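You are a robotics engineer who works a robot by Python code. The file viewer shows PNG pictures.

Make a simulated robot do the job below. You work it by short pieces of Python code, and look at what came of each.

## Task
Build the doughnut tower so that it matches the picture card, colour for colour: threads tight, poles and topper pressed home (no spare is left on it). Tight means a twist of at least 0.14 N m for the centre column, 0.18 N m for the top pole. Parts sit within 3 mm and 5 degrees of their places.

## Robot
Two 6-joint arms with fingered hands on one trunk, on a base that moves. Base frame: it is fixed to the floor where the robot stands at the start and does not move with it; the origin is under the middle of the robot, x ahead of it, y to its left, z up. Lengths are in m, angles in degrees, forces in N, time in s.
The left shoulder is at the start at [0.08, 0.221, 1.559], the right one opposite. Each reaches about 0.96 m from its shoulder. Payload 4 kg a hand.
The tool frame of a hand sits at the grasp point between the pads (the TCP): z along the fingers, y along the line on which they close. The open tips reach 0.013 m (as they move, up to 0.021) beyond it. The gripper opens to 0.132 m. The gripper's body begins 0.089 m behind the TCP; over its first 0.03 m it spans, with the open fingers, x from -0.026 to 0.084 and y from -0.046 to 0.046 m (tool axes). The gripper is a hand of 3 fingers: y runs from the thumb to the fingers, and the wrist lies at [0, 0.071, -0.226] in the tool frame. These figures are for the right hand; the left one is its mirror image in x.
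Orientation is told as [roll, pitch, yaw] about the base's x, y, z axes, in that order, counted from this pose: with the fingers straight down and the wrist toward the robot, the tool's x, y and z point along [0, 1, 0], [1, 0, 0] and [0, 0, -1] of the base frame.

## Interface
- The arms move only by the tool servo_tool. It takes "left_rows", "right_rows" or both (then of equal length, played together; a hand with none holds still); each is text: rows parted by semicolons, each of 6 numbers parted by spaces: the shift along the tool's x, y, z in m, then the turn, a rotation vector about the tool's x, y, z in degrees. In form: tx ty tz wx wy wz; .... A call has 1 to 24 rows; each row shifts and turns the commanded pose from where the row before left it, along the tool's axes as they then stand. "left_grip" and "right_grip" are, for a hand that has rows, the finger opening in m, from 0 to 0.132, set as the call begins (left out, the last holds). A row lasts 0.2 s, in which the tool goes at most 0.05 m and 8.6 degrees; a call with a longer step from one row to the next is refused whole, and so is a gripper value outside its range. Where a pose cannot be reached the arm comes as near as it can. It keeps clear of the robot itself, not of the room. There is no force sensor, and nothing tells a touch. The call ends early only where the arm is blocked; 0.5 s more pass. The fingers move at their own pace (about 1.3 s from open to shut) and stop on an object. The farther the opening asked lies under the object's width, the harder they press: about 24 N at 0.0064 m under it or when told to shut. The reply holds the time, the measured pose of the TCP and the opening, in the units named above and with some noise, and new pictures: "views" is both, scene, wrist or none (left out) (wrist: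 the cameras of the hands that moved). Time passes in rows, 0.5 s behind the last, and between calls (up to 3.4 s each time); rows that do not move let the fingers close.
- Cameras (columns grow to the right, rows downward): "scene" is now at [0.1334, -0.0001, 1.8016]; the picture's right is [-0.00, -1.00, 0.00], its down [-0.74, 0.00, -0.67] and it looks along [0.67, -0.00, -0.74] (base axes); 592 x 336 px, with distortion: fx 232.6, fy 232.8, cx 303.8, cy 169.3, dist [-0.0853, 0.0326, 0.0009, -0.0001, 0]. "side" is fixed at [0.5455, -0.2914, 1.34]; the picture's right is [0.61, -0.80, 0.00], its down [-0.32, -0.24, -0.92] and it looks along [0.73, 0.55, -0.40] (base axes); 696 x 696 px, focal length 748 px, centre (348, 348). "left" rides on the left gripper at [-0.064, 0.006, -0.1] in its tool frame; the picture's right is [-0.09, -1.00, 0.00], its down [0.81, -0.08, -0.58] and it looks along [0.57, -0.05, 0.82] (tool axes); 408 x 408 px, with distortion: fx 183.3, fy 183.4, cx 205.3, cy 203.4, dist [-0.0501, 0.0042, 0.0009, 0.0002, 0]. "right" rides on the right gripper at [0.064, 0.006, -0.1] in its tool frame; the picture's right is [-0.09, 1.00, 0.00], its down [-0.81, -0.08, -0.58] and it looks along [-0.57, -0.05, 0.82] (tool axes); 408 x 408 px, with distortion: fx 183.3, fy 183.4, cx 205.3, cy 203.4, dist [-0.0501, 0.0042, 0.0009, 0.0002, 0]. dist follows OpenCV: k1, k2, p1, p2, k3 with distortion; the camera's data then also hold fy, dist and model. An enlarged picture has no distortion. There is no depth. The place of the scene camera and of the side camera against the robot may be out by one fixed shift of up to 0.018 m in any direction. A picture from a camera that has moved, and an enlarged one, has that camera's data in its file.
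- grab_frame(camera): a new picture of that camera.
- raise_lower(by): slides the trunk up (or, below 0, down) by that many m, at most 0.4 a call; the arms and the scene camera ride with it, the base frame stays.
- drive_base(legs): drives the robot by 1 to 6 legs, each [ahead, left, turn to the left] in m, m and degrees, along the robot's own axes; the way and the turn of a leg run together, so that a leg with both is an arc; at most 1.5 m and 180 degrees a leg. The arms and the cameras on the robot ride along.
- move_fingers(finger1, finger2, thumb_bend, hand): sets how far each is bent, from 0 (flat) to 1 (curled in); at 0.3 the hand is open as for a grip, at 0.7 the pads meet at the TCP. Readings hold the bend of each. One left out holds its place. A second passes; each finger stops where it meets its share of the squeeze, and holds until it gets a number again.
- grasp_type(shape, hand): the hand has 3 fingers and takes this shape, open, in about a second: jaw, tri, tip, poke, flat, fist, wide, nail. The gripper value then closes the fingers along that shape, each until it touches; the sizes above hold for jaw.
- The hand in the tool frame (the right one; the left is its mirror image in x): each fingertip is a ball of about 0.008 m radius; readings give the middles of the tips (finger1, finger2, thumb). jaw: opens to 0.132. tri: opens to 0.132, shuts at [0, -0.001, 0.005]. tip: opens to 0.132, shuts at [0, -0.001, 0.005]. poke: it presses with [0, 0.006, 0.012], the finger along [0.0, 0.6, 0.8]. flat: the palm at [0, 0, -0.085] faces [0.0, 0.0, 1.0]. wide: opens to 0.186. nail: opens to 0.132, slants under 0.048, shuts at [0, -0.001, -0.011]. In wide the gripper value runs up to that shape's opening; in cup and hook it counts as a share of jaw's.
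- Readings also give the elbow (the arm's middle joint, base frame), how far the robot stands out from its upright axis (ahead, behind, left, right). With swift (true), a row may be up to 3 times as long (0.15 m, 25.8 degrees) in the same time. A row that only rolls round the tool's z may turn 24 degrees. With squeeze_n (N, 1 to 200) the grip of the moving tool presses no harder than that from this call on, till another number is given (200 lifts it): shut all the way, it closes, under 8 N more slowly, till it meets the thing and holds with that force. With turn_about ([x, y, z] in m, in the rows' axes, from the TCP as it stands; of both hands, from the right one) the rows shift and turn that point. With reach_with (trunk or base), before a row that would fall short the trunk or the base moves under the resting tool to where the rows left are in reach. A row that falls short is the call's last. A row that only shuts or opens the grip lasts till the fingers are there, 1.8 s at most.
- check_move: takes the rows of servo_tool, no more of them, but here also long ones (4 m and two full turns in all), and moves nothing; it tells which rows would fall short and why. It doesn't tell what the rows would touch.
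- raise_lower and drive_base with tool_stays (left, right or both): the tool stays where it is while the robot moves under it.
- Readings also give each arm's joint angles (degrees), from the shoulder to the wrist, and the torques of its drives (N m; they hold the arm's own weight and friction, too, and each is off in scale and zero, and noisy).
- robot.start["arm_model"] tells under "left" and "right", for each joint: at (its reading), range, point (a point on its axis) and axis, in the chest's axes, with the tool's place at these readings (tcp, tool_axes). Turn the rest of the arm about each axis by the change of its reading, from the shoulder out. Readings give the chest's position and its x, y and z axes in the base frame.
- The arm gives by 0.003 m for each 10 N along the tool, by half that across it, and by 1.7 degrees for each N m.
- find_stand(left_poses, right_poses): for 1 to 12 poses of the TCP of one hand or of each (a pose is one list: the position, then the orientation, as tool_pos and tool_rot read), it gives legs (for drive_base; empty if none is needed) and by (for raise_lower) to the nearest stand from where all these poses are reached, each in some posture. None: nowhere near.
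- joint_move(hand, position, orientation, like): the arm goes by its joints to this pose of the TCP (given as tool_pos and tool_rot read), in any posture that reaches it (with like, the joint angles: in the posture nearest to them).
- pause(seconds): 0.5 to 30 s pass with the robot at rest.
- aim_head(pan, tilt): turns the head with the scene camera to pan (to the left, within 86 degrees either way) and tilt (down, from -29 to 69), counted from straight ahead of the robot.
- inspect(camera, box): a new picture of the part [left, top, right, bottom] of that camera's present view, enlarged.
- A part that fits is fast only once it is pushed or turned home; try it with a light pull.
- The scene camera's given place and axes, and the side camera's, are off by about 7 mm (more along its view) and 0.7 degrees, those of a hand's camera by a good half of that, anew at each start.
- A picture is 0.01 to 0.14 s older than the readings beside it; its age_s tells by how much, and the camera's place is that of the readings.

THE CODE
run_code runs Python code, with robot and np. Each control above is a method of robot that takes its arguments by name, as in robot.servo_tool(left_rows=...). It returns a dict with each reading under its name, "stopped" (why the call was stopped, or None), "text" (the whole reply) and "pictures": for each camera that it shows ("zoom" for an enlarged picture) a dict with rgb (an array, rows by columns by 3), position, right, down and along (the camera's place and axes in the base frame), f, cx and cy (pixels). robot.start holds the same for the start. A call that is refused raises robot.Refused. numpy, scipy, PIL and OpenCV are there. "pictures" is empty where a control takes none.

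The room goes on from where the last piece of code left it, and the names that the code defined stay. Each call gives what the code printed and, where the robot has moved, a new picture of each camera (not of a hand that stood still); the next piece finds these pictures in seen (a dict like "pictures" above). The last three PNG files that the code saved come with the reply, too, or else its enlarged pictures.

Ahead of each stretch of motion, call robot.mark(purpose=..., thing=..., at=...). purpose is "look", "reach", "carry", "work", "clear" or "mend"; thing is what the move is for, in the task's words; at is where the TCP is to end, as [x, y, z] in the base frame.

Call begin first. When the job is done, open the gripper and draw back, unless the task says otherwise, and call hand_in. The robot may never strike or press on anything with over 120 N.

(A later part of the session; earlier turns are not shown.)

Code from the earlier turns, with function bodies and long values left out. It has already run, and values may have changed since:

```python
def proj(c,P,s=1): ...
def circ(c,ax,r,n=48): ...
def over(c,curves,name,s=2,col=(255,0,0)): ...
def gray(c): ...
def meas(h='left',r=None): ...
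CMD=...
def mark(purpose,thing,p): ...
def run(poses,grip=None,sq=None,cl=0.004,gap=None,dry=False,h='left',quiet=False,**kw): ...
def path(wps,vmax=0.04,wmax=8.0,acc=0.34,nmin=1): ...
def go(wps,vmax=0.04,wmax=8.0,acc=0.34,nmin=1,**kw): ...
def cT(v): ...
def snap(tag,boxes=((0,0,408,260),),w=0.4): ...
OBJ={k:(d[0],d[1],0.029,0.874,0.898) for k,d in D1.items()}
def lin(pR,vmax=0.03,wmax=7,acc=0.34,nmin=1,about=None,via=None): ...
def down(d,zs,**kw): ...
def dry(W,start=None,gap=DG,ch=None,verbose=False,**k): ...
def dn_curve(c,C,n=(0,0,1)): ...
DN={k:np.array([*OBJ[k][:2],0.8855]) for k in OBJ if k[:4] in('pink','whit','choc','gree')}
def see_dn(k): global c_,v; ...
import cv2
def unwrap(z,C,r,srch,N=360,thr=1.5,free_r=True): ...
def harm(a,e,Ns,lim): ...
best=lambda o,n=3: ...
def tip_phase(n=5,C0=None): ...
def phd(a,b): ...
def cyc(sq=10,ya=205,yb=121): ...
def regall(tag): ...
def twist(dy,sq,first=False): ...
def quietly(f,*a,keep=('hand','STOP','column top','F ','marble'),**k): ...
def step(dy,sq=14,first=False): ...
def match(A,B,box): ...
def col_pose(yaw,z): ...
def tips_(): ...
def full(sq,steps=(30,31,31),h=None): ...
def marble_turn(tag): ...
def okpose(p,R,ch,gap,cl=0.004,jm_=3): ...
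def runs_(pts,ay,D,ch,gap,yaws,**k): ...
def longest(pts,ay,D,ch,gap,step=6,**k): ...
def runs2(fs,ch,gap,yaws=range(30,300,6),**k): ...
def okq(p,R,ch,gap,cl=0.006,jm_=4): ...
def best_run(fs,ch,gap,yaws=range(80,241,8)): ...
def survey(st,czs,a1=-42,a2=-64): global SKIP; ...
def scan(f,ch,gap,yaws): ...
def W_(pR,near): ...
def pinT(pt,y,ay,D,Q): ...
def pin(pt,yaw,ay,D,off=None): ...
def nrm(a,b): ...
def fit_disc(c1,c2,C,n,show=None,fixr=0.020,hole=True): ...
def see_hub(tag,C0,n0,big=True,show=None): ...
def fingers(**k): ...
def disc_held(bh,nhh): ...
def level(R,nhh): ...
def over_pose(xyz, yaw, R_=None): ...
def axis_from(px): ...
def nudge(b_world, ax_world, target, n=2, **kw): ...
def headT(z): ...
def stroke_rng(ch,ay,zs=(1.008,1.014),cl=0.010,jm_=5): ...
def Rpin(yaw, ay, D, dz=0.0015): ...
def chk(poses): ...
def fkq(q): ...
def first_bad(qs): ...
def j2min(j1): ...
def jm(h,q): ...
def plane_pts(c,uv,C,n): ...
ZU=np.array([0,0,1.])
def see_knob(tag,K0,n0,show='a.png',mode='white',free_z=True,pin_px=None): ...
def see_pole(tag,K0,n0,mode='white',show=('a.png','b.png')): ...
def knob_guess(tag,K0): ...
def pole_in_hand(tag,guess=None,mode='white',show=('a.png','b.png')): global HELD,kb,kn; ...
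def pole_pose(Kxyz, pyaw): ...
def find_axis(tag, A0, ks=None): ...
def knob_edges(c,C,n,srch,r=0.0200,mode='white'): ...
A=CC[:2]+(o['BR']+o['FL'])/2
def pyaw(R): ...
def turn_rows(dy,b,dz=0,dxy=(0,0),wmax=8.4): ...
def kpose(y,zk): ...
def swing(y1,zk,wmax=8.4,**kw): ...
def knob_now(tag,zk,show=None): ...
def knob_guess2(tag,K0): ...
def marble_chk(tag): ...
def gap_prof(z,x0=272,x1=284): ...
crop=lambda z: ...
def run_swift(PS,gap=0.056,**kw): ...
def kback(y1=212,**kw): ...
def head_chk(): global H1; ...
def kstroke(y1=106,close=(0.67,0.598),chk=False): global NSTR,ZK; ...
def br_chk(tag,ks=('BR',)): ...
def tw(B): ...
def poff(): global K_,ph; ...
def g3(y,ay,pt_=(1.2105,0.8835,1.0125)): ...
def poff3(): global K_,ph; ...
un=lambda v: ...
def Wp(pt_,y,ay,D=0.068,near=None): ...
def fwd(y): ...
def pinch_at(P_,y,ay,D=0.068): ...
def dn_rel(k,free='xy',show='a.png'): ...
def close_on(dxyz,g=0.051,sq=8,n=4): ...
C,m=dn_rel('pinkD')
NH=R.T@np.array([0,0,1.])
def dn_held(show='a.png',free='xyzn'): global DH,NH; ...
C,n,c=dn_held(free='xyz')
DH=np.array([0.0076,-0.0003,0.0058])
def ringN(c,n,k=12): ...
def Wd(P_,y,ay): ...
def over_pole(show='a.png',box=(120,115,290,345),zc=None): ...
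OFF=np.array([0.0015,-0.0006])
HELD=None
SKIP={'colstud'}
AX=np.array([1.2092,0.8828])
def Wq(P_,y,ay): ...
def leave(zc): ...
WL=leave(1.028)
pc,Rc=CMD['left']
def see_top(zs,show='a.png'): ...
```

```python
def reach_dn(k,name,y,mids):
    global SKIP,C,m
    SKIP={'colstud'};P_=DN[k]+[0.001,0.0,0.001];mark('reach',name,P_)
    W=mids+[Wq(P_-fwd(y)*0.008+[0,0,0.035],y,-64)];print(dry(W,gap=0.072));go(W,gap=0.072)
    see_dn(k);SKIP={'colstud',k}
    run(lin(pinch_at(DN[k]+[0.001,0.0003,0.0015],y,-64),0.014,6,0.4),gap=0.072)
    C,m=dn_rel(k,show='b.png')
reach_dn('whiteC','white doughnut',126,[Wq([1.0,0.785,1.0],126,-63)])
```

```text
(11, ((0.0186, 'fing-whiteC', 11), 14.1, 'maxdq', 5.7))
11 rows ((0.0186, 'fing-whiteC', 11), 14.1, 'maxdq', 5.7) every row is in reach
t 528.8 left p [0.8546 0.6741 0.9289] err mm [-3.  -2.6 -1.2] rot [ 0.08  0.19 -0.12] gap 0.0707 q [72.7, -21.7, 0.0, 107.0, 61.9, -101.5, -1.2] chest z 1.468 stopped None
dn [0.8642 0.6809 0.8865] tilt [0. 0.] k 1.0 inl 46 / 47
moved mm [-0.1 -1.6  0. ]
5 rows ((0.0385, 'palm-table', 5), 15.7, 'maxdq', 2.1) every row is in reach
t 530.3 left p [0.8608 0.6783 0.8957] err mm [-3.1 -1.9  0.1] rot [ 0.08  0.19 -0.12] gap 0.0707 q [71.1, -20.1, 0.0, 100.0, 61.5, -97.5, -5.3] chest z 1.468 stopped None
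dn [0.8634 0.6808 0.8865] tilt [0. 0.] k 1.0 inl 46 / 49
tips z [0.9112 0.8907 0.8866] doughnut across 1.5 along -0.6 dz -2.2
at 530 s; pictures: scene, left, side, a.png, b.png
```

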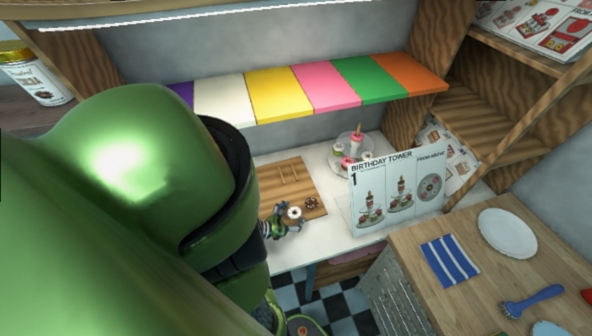

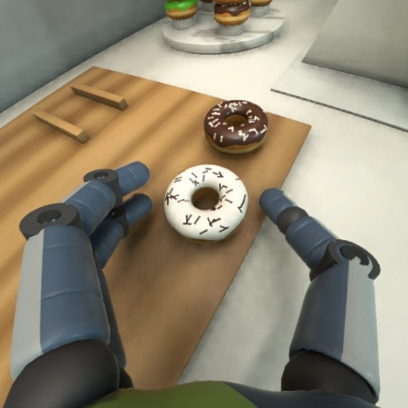

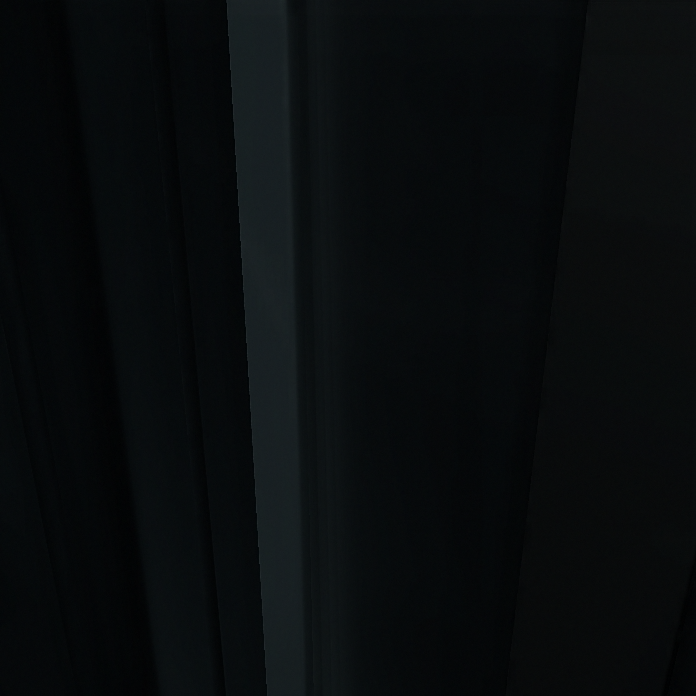

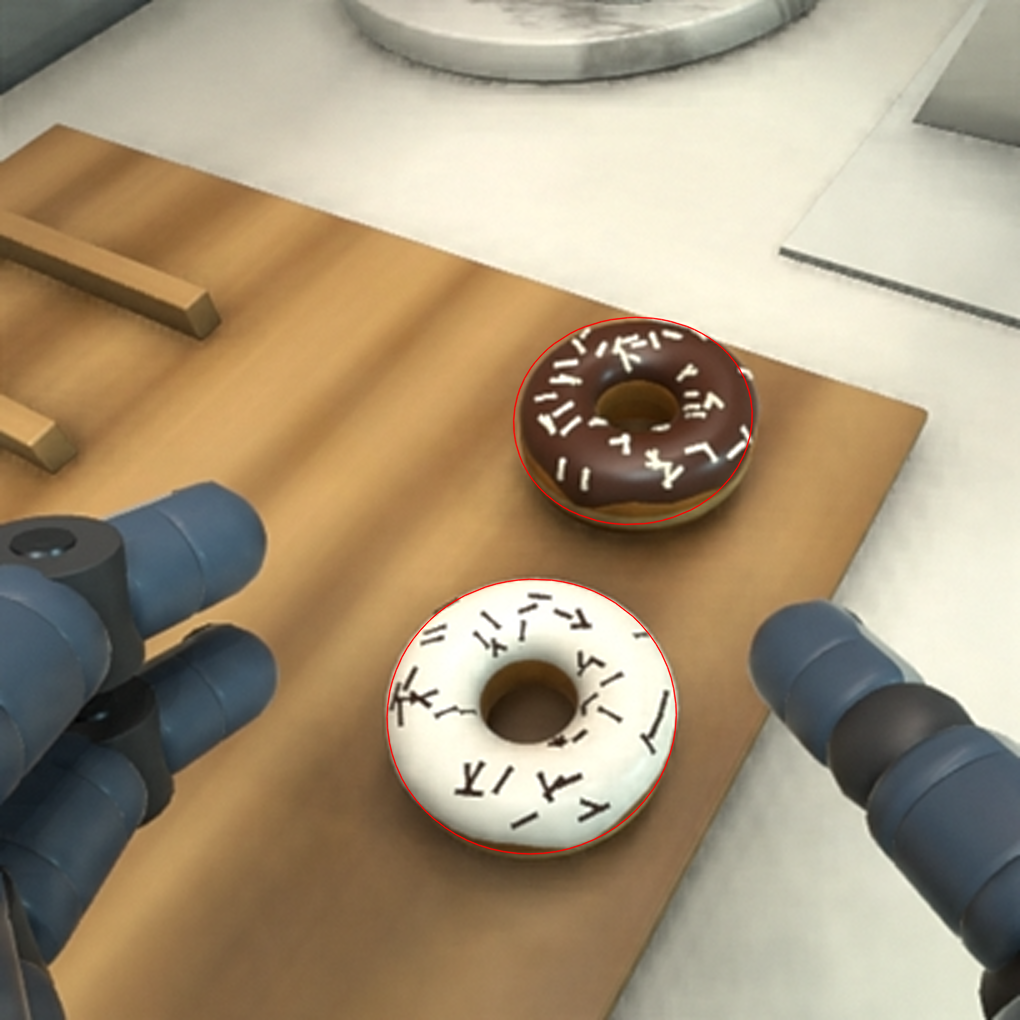

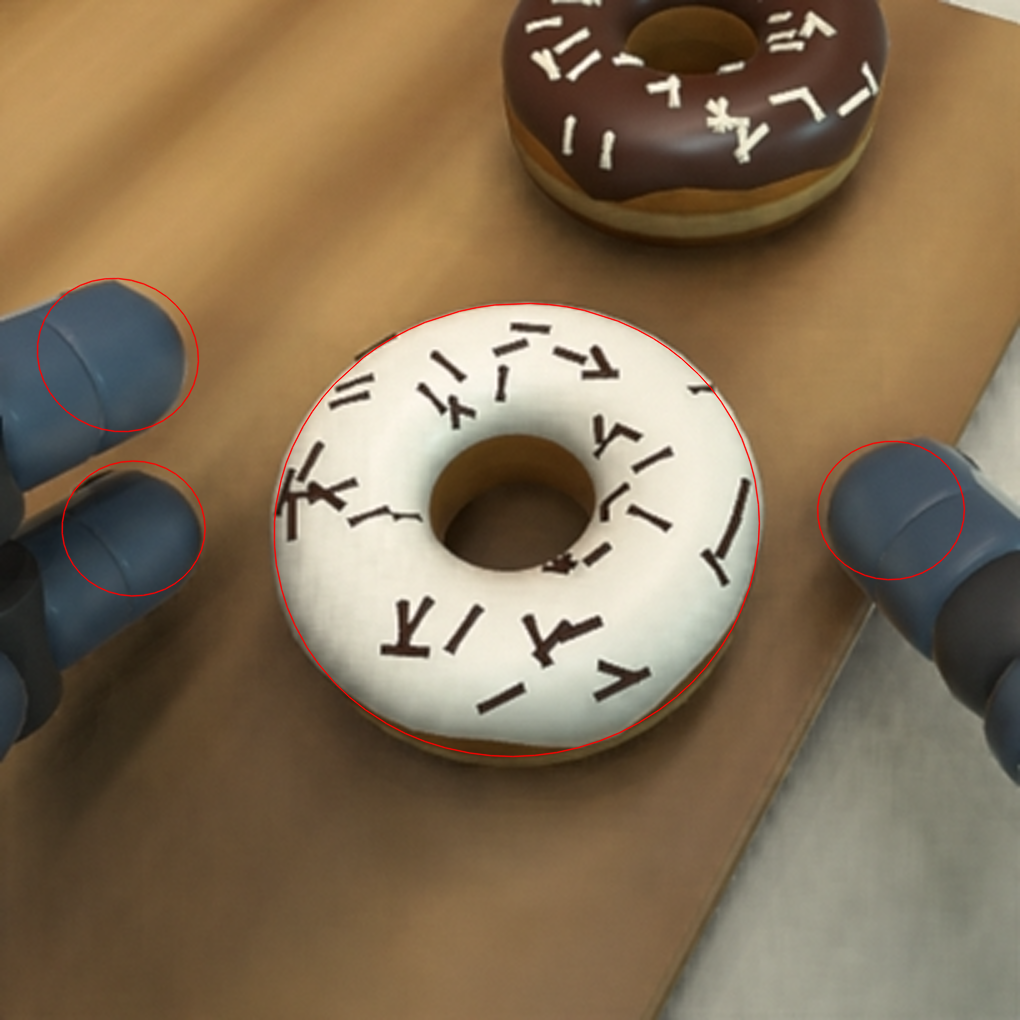

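```python
def take_dn(k,name,zc,dz):
    global DH,NH,C,m,HELD
    close_on(np.r_[(C-m)[:2]*0.7,dz]);C,m=dn_rel(k,show='b.png')
    mark('carry',name,[*AX,zc+0.009])
    p,R=meas();DH=R.T@(C-p);NH=R.T@np.array([0,0,1.]);print(DH,NH)
    pc,Rc=CMD['left'];run([(pc+np.array([0.004,0.005,0])*k_+[0,0,z_],Rc) for k_,z_ in((0,0.004),(0.3,0.013),(0.7,0.024),(1,0.030))],gap=0.055)
    return dn_held(free='xyz')
C,n,c=take_dn('whiteC','white doughnut',1.05,-0.0005)
```

```text
4 rows ((0.038, 'palm-table', 1), 19.5, 'maxdq', 0.0) every row is in reach
t 531.6 left p [0.8614 0.678  0.8945] err mm [-3.7 -2.4 -0.6] rot [ 0.08  0.19 -0.12] gap 0.0479 q [70.7, -20.1, 0.0, 99.9, 61.5, -97.1, -5.1] chest z 1.468 stopped None
[[-0.0119, 0.0295, 0.0051], [0.0119, 0.033, 0.0046], [0.0004, -0.0328, 0.0031]]
dn [0.862  0.6797 0.8865] tilt [0. 0.] k 1.0 inl 31 / 45
tips z [0.9077 0.8875 0.8873] doughnut across 0.7 along -0.2 dz -0.9
[ 0.0066 -0.0002  0.0049] [-0.8821  0.1685 -0.4398]
4 rows ((0.0351, 'fing-chocC', 3), 18.0, 'maxdq', 2.0) every row is in reach
t 532.8 left p [0.8663 0.6841 0.9226] err mm [-2.8 -1.2 -2.5] rot [-0.17  0.03 -0.22] gap 0.0493 q [69.5, -20.4, 0.0, 105.1, 62.3, -98.4, -0.2] chest z 1.468 stopped None
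dn [0.8707 0.6874 0.9095] tilt [-0.2  0.3] k 1.0 inl 49 / 69
in hand [ 9.2 -1.8 10.7] was [ 6.6 -0.2  4.9] [[-0.0119, 0.0329, 0.0048], [0.012, 0.0321, 0.0055], [0.0004, -0.0339, 0.0049]]
at 533 s; pictures: scene, left, side, b.png, a.png
```

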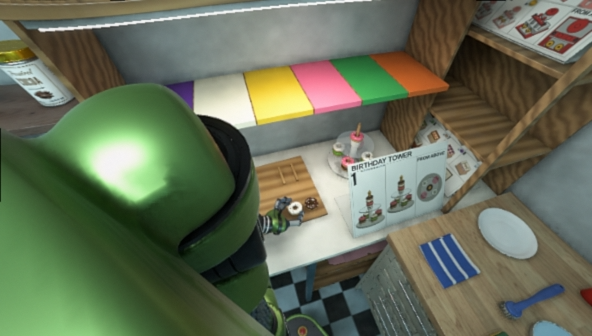

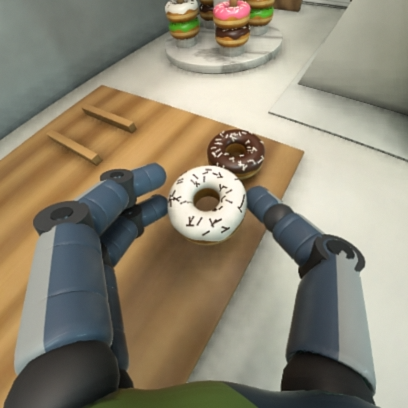

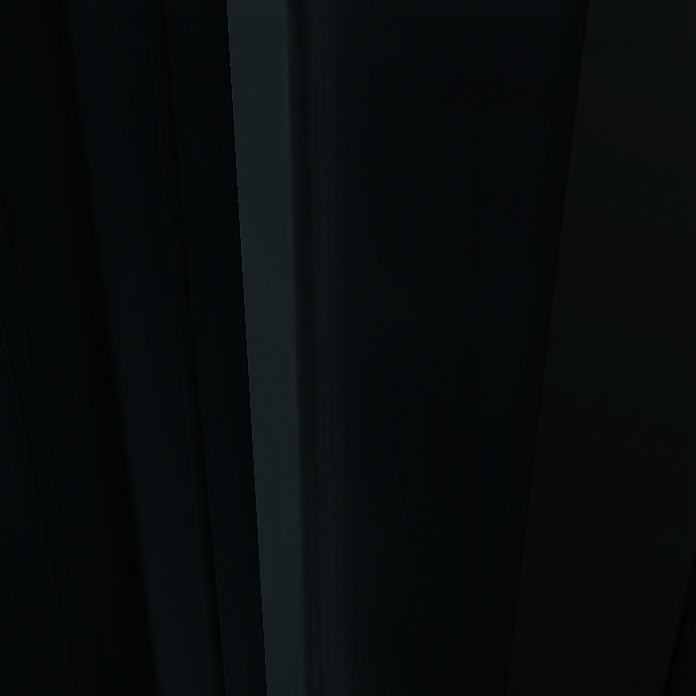

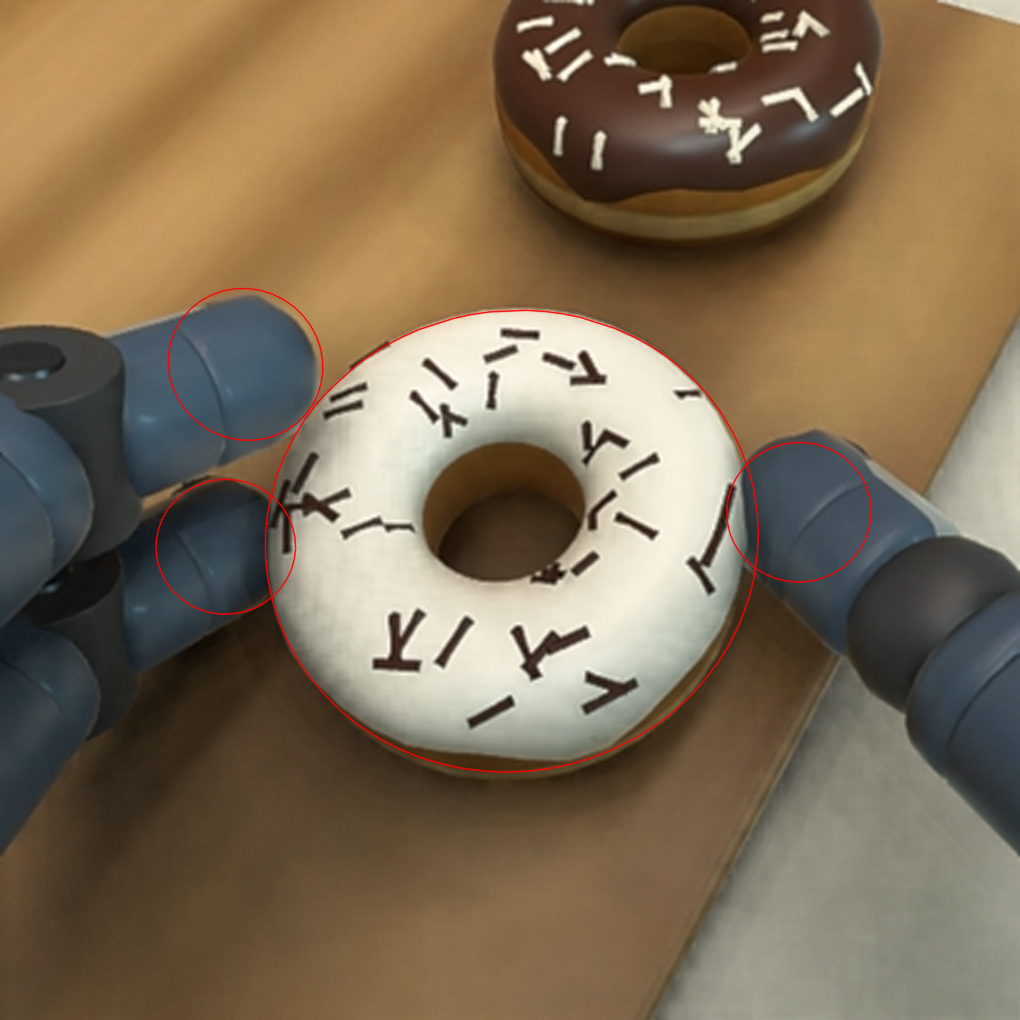

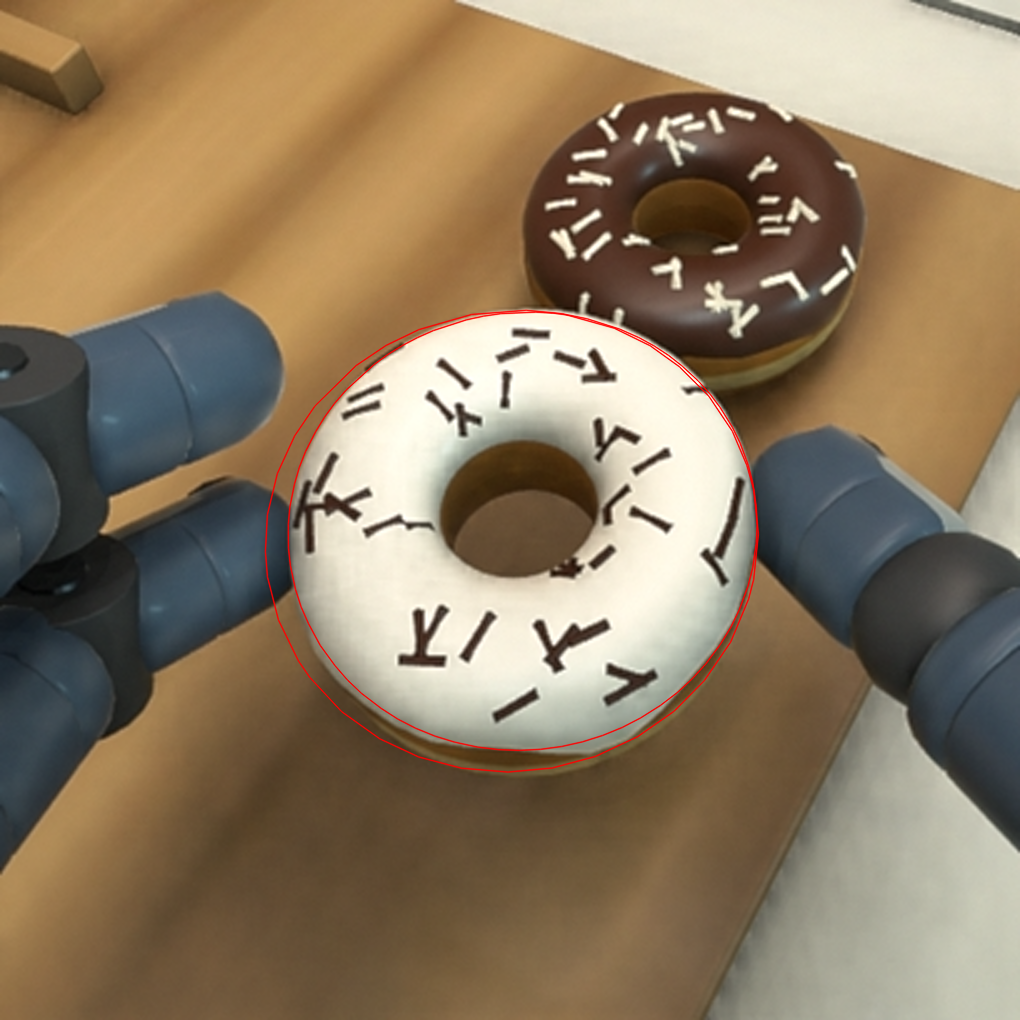

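```python
DH=np.array([0.0068,-0.0015,0.0050]);HELD=ringN(DH,NH);OBJ.pop('whiteC',None);SKIP={'colstud'}
W=[Wd([0.99,0.775,1.03],131,-64),Wd([1.12,0.842,1.112],148,-67),Wd([*AX+[0.0016,0.0005],1.124],152,-66)]
print(dry(W,gap=0.052))
go(W,vmax=0.036,acc=0.3,gap=0.052)
c,D_=over_pole()
```

```text
(14, ((0.0088, 'held-toppole', 13), 12.2, 'maxdq', 7.4))
16 rows ((0.0087, 'held-toppole', 14), 12.3, 'maxdq', 6.5) every row is in reach
t 536.9 left p [1.2069 0.8809 1.1306] err mm [-2.9 -1.  -1.8] rot [ 0.17 -0.03 -0.  ] gap 0.0492 q [18.8, 22.4, 0.0, 90.3, 28.1, -52.9, 69.6] chest z 1.47 stopped None
doughnut at [1.2079 0.8823 1.1222] tilt [-1.2 -1.9]
at 537 s; pictures: scene, left, side, a.png
```

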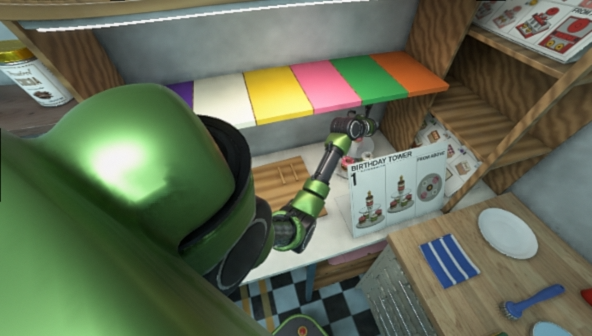

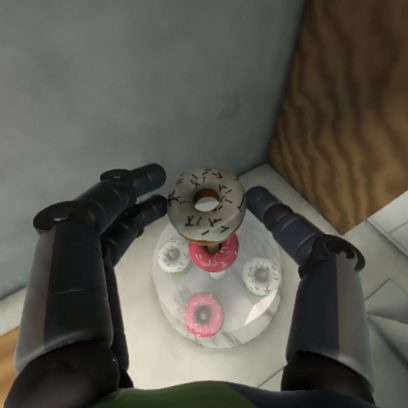

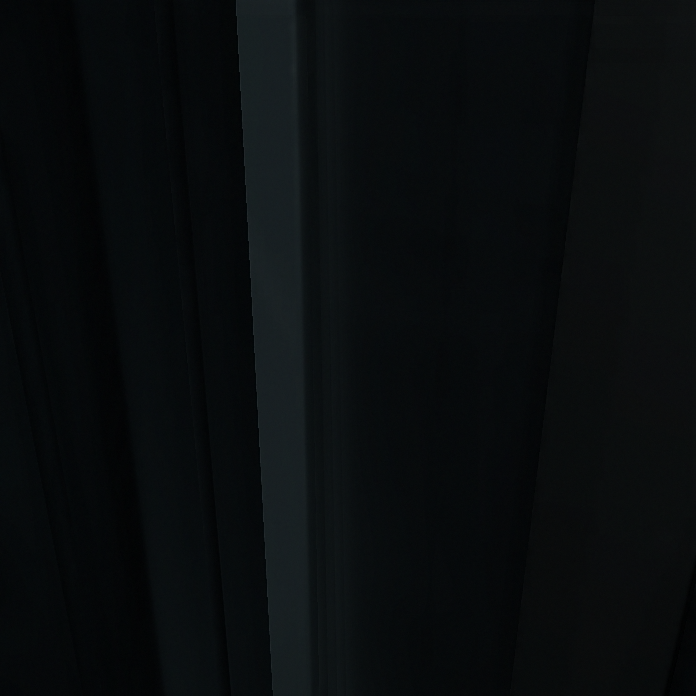

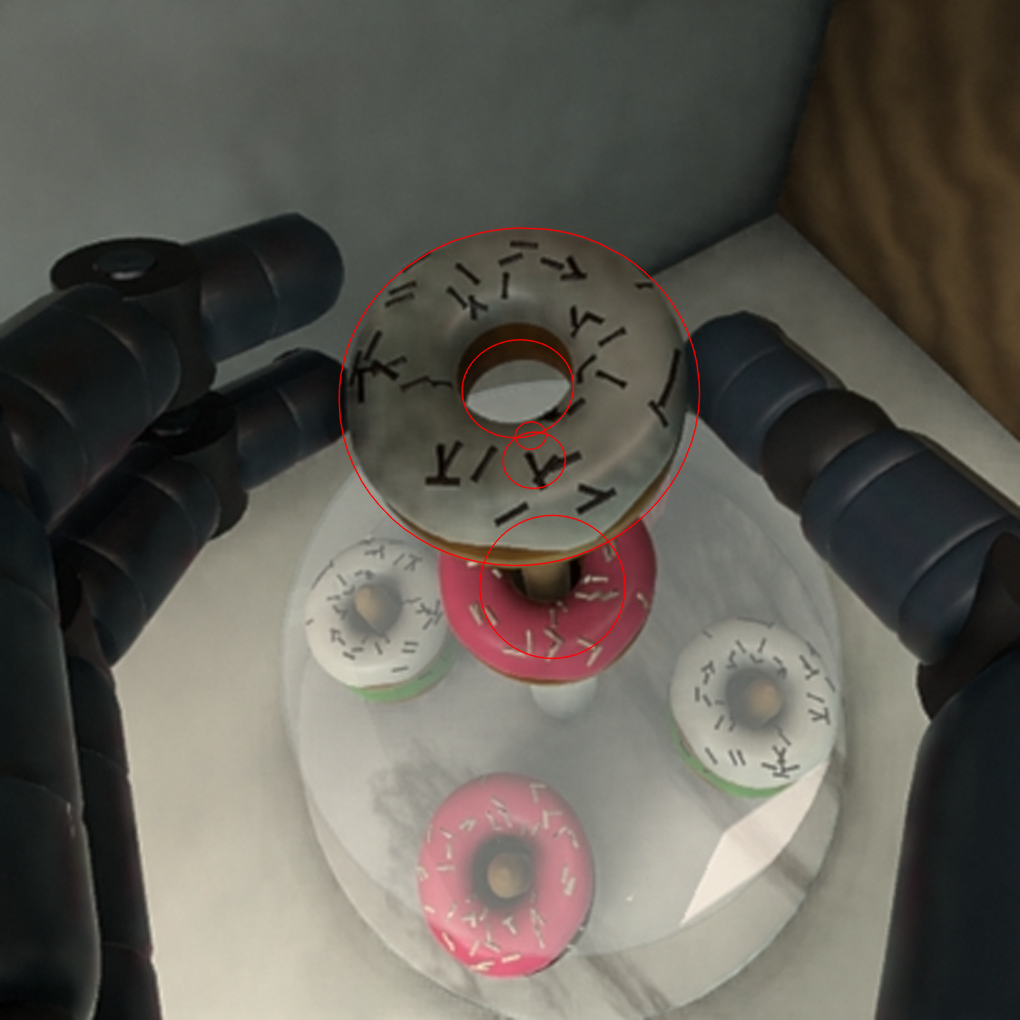

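```python
SKIP={'colstud','toppole','knob','t1'}
OFF=np.array([0.0010,0.0009])
go([Wd([*AX+OFF,1.092],149,-65),Wd([*AX+OFF,1.054],144,-64)],vmax=0.014,acc=0.35,gap=0.052)
c,D_=over_pole(box=(130,110,280,290))
```

```text
7 rows ((0.0177, 'wrist-shelf', 1), 47.7, 'maxdq', 3.8) every row is in reach
t 538.8 left p [1.2071 0.883  1.0605] err mm [-2.1  0.3 -1.9] rot [-0.12  0.19 -0.  ] gap 0.0492 q [22.3, 21.8, 0.0, 81.0, 42.1, -53.0, 53.2] chest z 1.47 stopped None
doughnut at [1.2081 0.884  1.052 ] tilt [-0.   0.1]
at 539 s; pictures: scene, left, side, a.png
```

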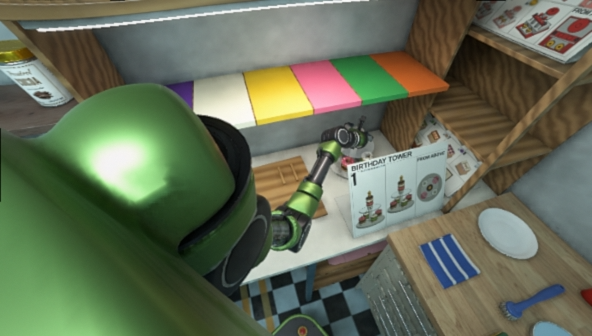

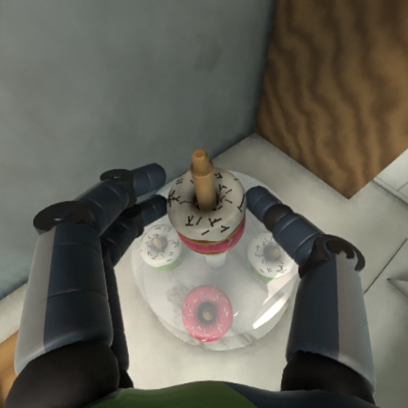

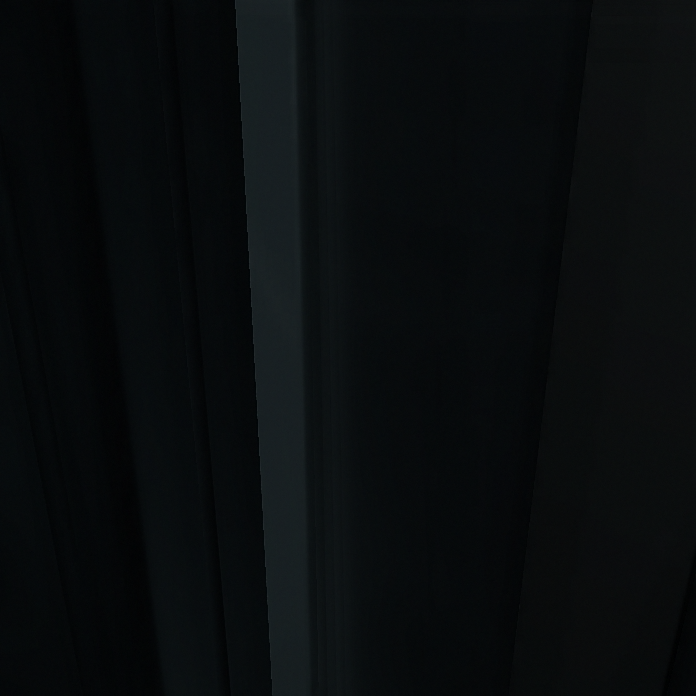

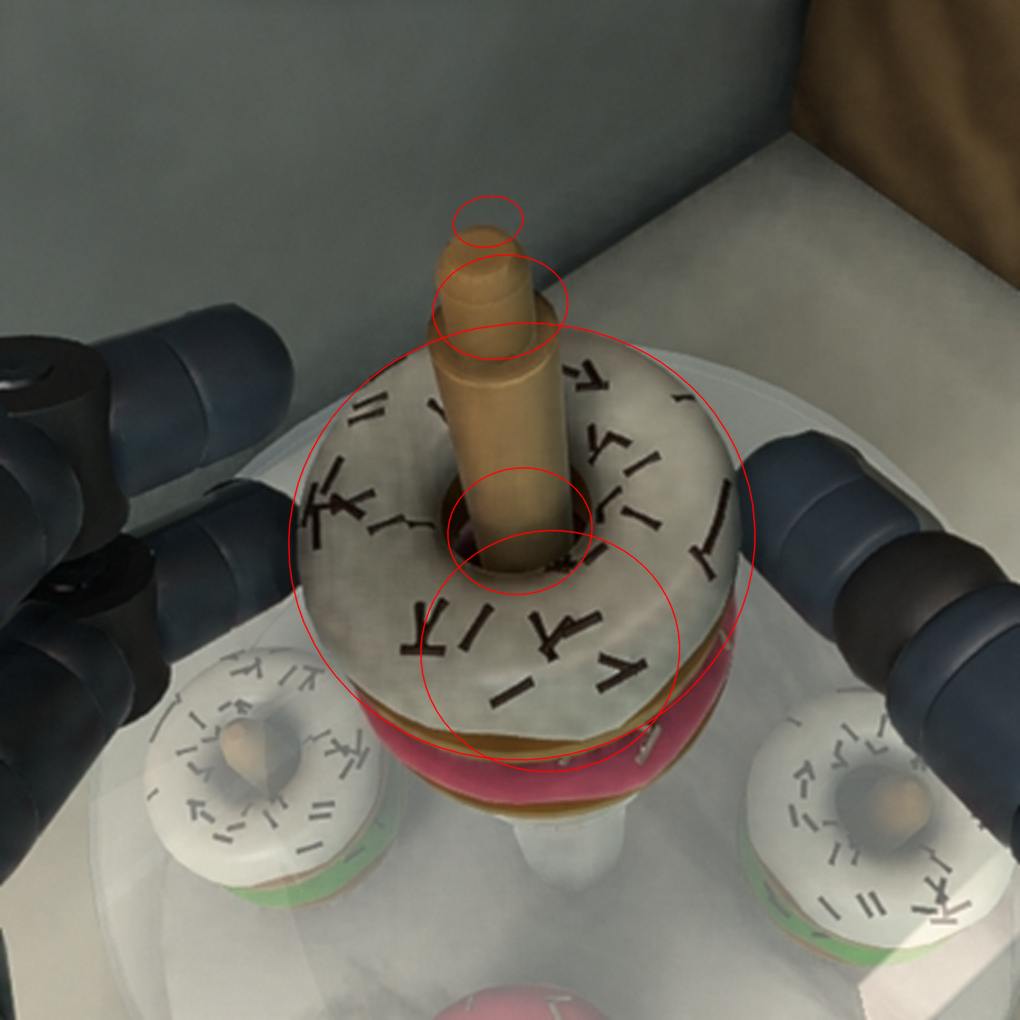

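```python
def fit_shoulder(c,G,show=None):
    G=np.array(G,float);g=cv2.GaussianBlur(gray(c),(0,0),1.0);gm=np.hypot(cv2.Sobel(g,cv2.CV_32F,1,0),cv2.Sobel(g,cv2.CV_32F,0,1));gm=np.minimum(gm,np.percentile(gm,97))
    return gm
o=br_chk('m',('FL','BL'));ax=A+np.mean([o[k] for k in o],0)/1000;print('axis by poles',ax.round(4),'doughnut',D_.round(4))
over(c,[dn_curve(c,np.r_[D_[:2],1.026]),dn_curve(c,D_,ZU),circ(np.r_[ax,1.092],ZU,0.006),circ(np.r_[ax,1.052],ZU,0.006)],'a.png',2.5)
```

```text
marble FL 6.8 [-2.1  0. ] | BL 7.6 [-1.6 -0.1] | 
axis by poles [1.208  0.8832] doughnut [1.2081 0.884  1.052 ]
at 539 s; pictures: b.png, a.png
```

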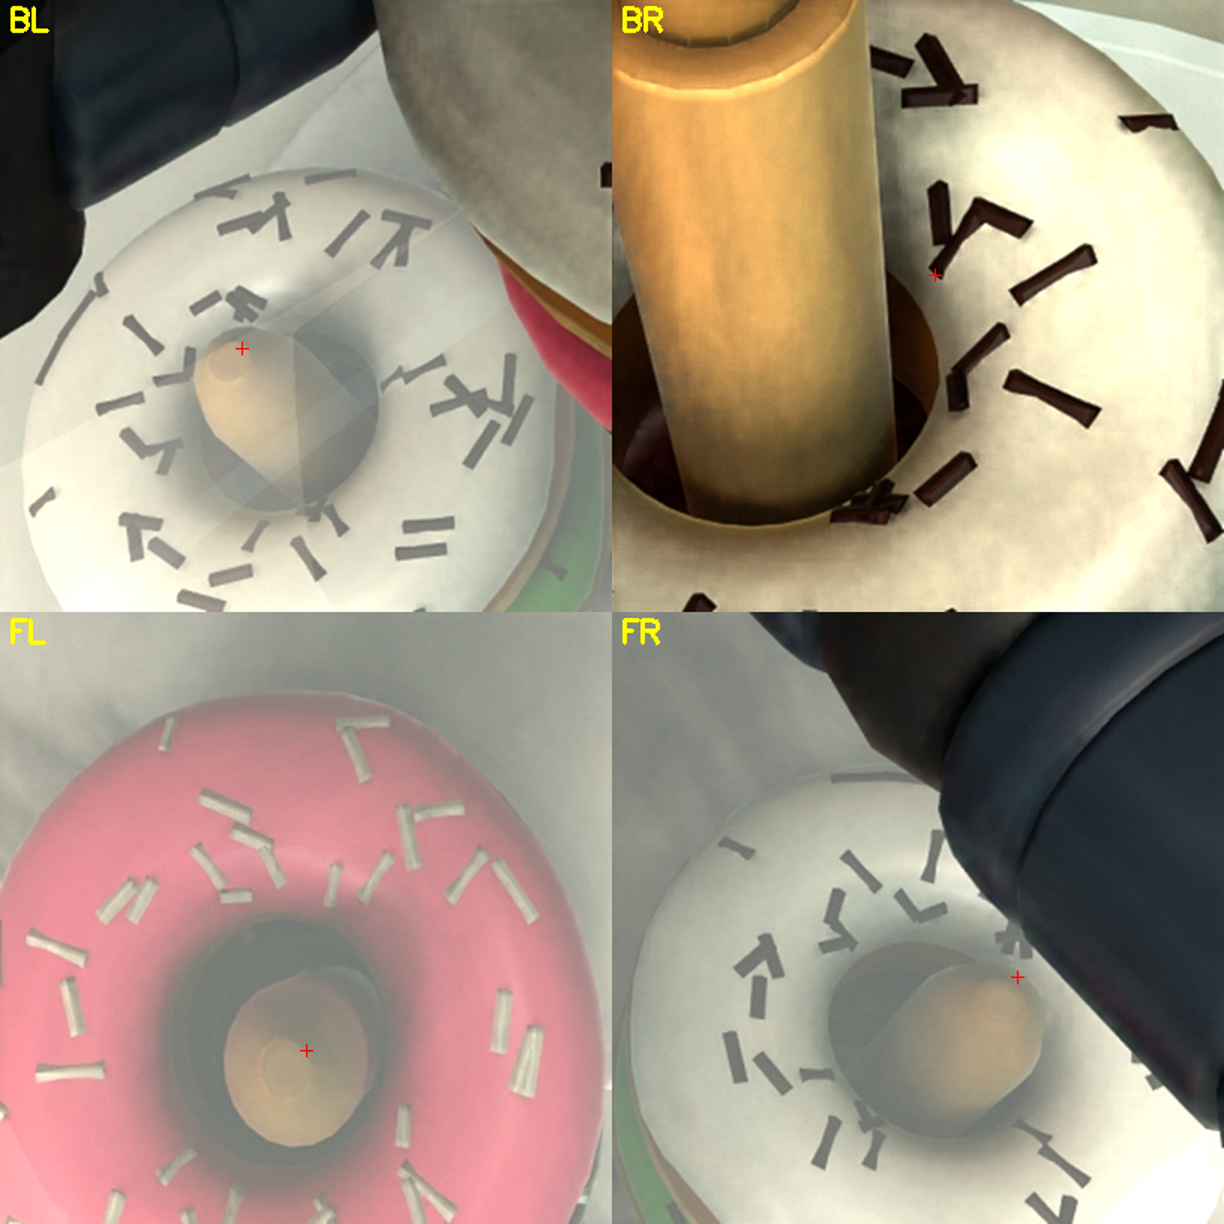

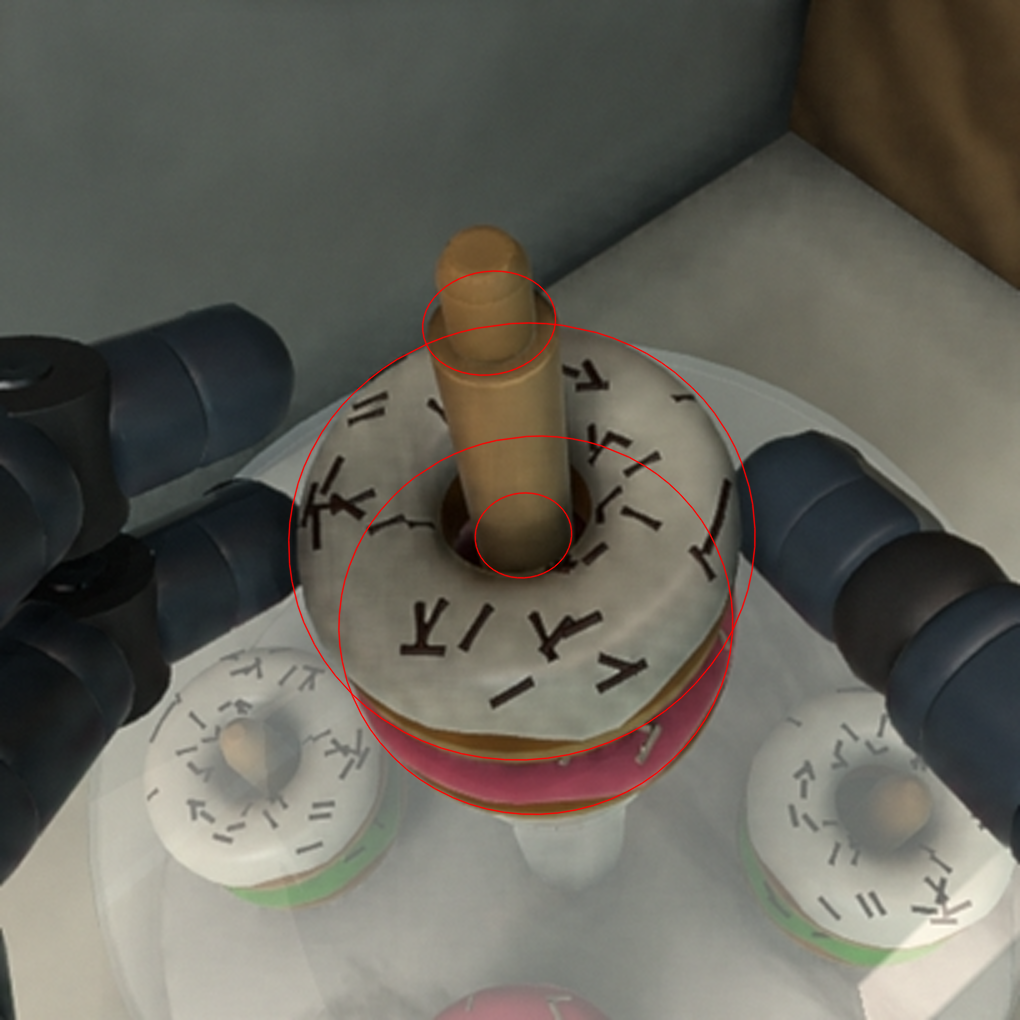

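```python
down((0.0001,-0.0009),(0.002,0.0038),gap=0.052)
c,D_=over_pole(box=(130,110,280,290),show='b.png')
HELD=None;OBJ['t1']=(1.2092,0.8830,0.029,1.015,1.062);SKIP={'colstud'}
WL=leave(1.052);print(dry(WL,gap=0.072))
mark('clear','white doughnut',WL[-1][:3])
pc,Rc=CMD['left'];run([(pc,Rc)]*2+path(WL,vmax=0.03),grip=0.072,gap=0.072,cl=0.003)
c=see_top([1.0262,1.0497])
```

```text
2 rows ((0.0309, 'fore2-card', 2), 47.6, 'maxdq', 0.3) every row is in reach
t 539.7 left p [1.2069 0.8811 1.057 ] err mm [-2.4 -0.7 -1.7] rot [-0.12  0.19 -0.  ] gap 0.049 q [22.3, 21.7, 0.0, 80.5, 42.4, -52.6, 52.7] chest z 1.47 stopped None
doughnut at [1.2079 0.8821 1.0485] tilt [-0.   0.1]
(5, ((0.0071, 'fing-t1', 1), 38.8, 'maxdq', 7.6))
7 rows ((0.007, 'fing-t1', 1), 38.8, 'maxdq', 7.2) every row is in reach
t 542.4 left p [1.132  0.8358 1.0666] err mm [-2.  -1.2 -1. ] rot [-0.02 -0.15 -0.02] gap 0.0728 q [31.3, 12.8, 0.0, 95.9, 53.1, -74.5, 42.7] chest z 1.469 stopped None
at 542 s; pictures: scene, left, side, b.png, a.png
```

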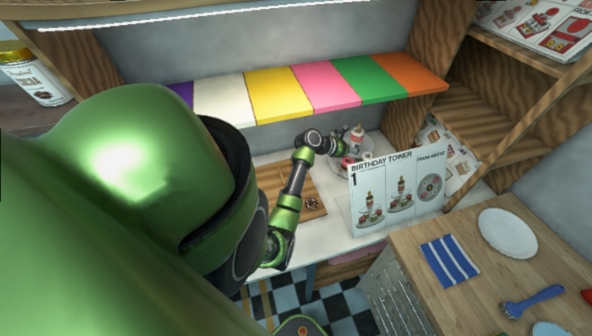

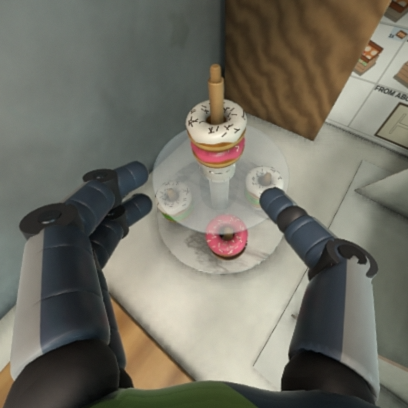

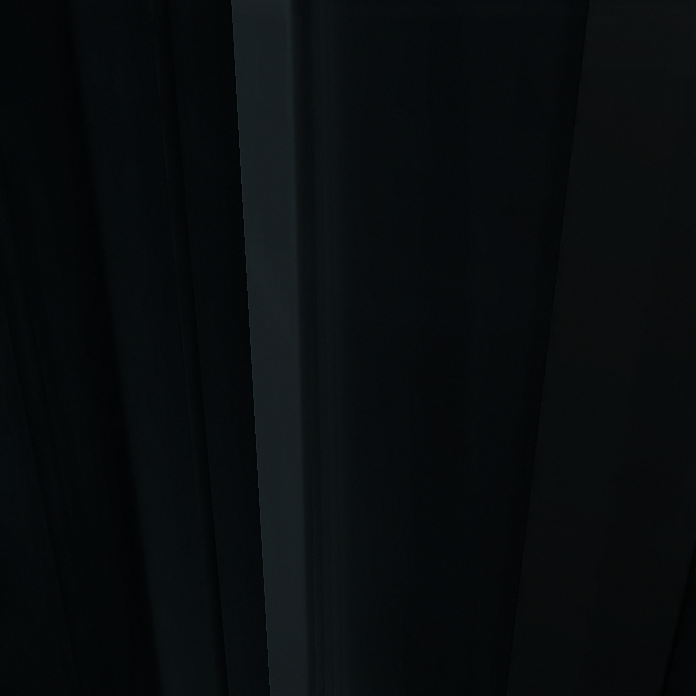

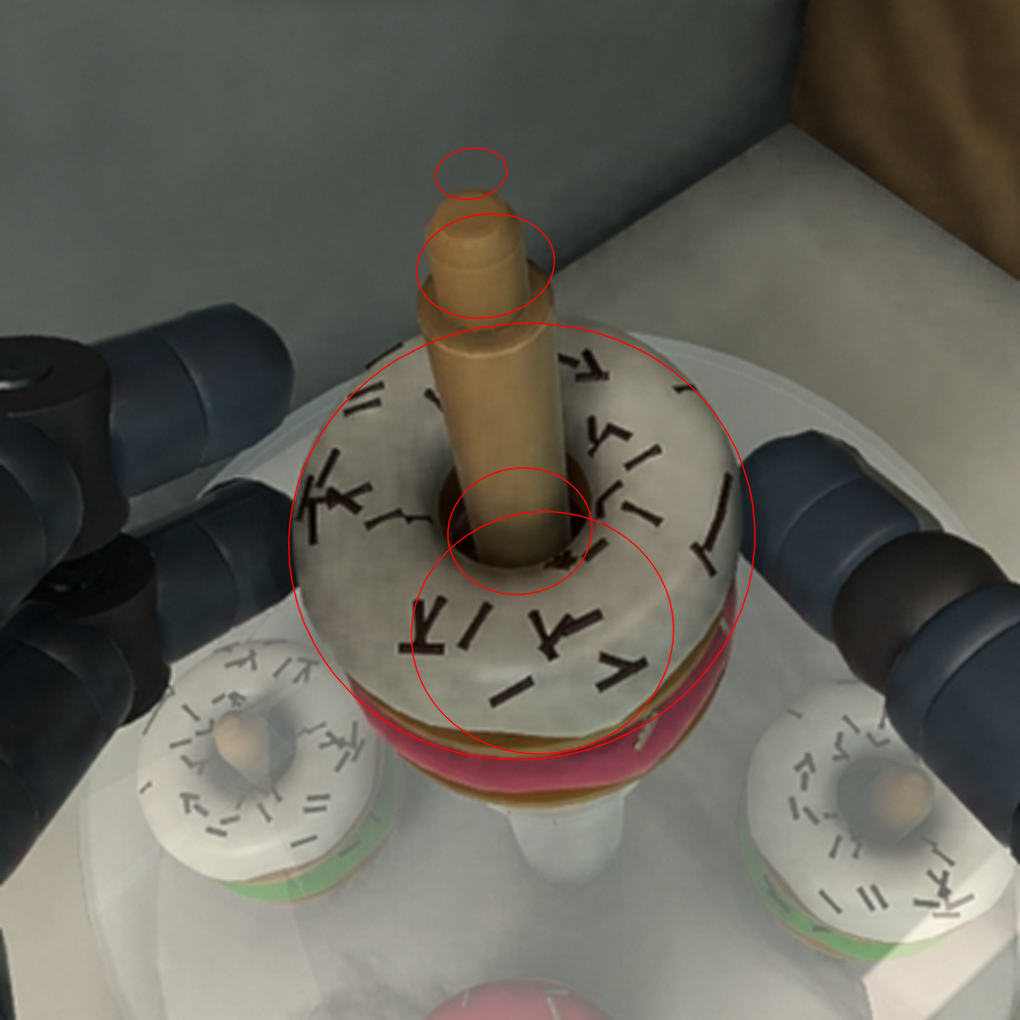

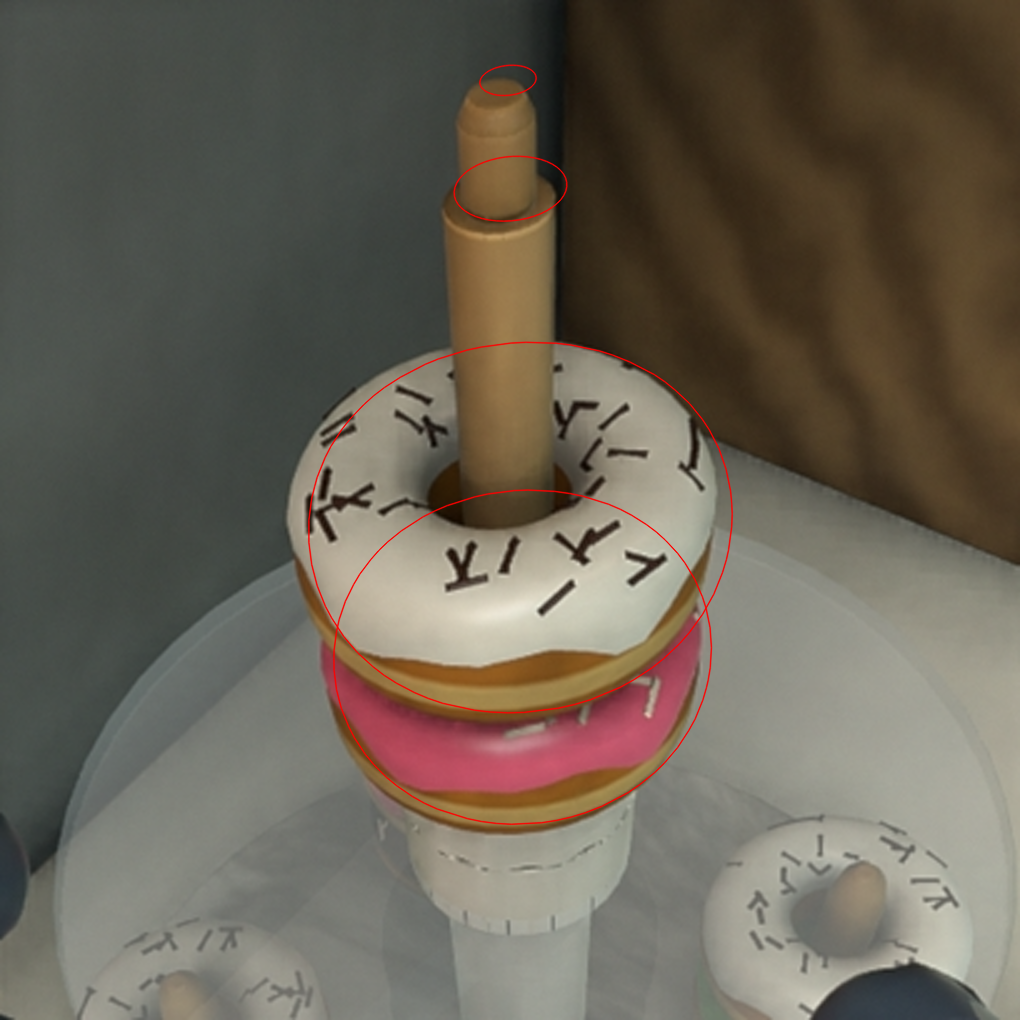

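```python
DN['chocC']=DN['chocC']+[0,-0.0015,0]
reach_dn('chocC','chocolate doughnut',116,[Wq([1.03,0.79,1.01],120,-63)])
```

```text
(10, ((0.0193, 'fing-chocC', 10), 14.2, 'maxdq', 5.0))
10 rows ((0.0193, 'fing-chocC', 10), 14.2, 'maxdq', 5.0) every row is in reach
t 545.0 left p [0.9322 0.6964 0.9291] err mm [-2.9 -2.  -1. ] rot [-0.43  0.16  0.11] gap 0.0728 q [57.4, -13.4, 0.0, 100.7, 63.1, -97.6, 3.4] chest z 1.469 stopped None
dn [0.9415 0.7035 0.8865] tilt [0. 0.] k 1.0 inl 29 / 45
moved mm [-1.2  0.8  0. ]
5 rows ((0.0385, 'palm-table', 5), 14.2, 'maxdq', 2.2) every row is in reach
t 546.4 left p [0.9377 0.7017 0.8951] err mm [-3.3 -1.2 -0.5] rot [-0.43  0.16  0.11] gap 0.0728 q [56.4, -11.4, 0.0, 93.0, 62.7, -94.1, -1.1] chest z 1.469 stopped None
dn [0.9401 0.703  0.8865] tilt [0. 0.] k 1.0 inl 39 / 44
tips z [0.9105 0.8887 0.886 ] doughnut across 1.6 along -0.5 dz -0.8
at 546 s; pictures: scene, left, side, a.png, b.png
```

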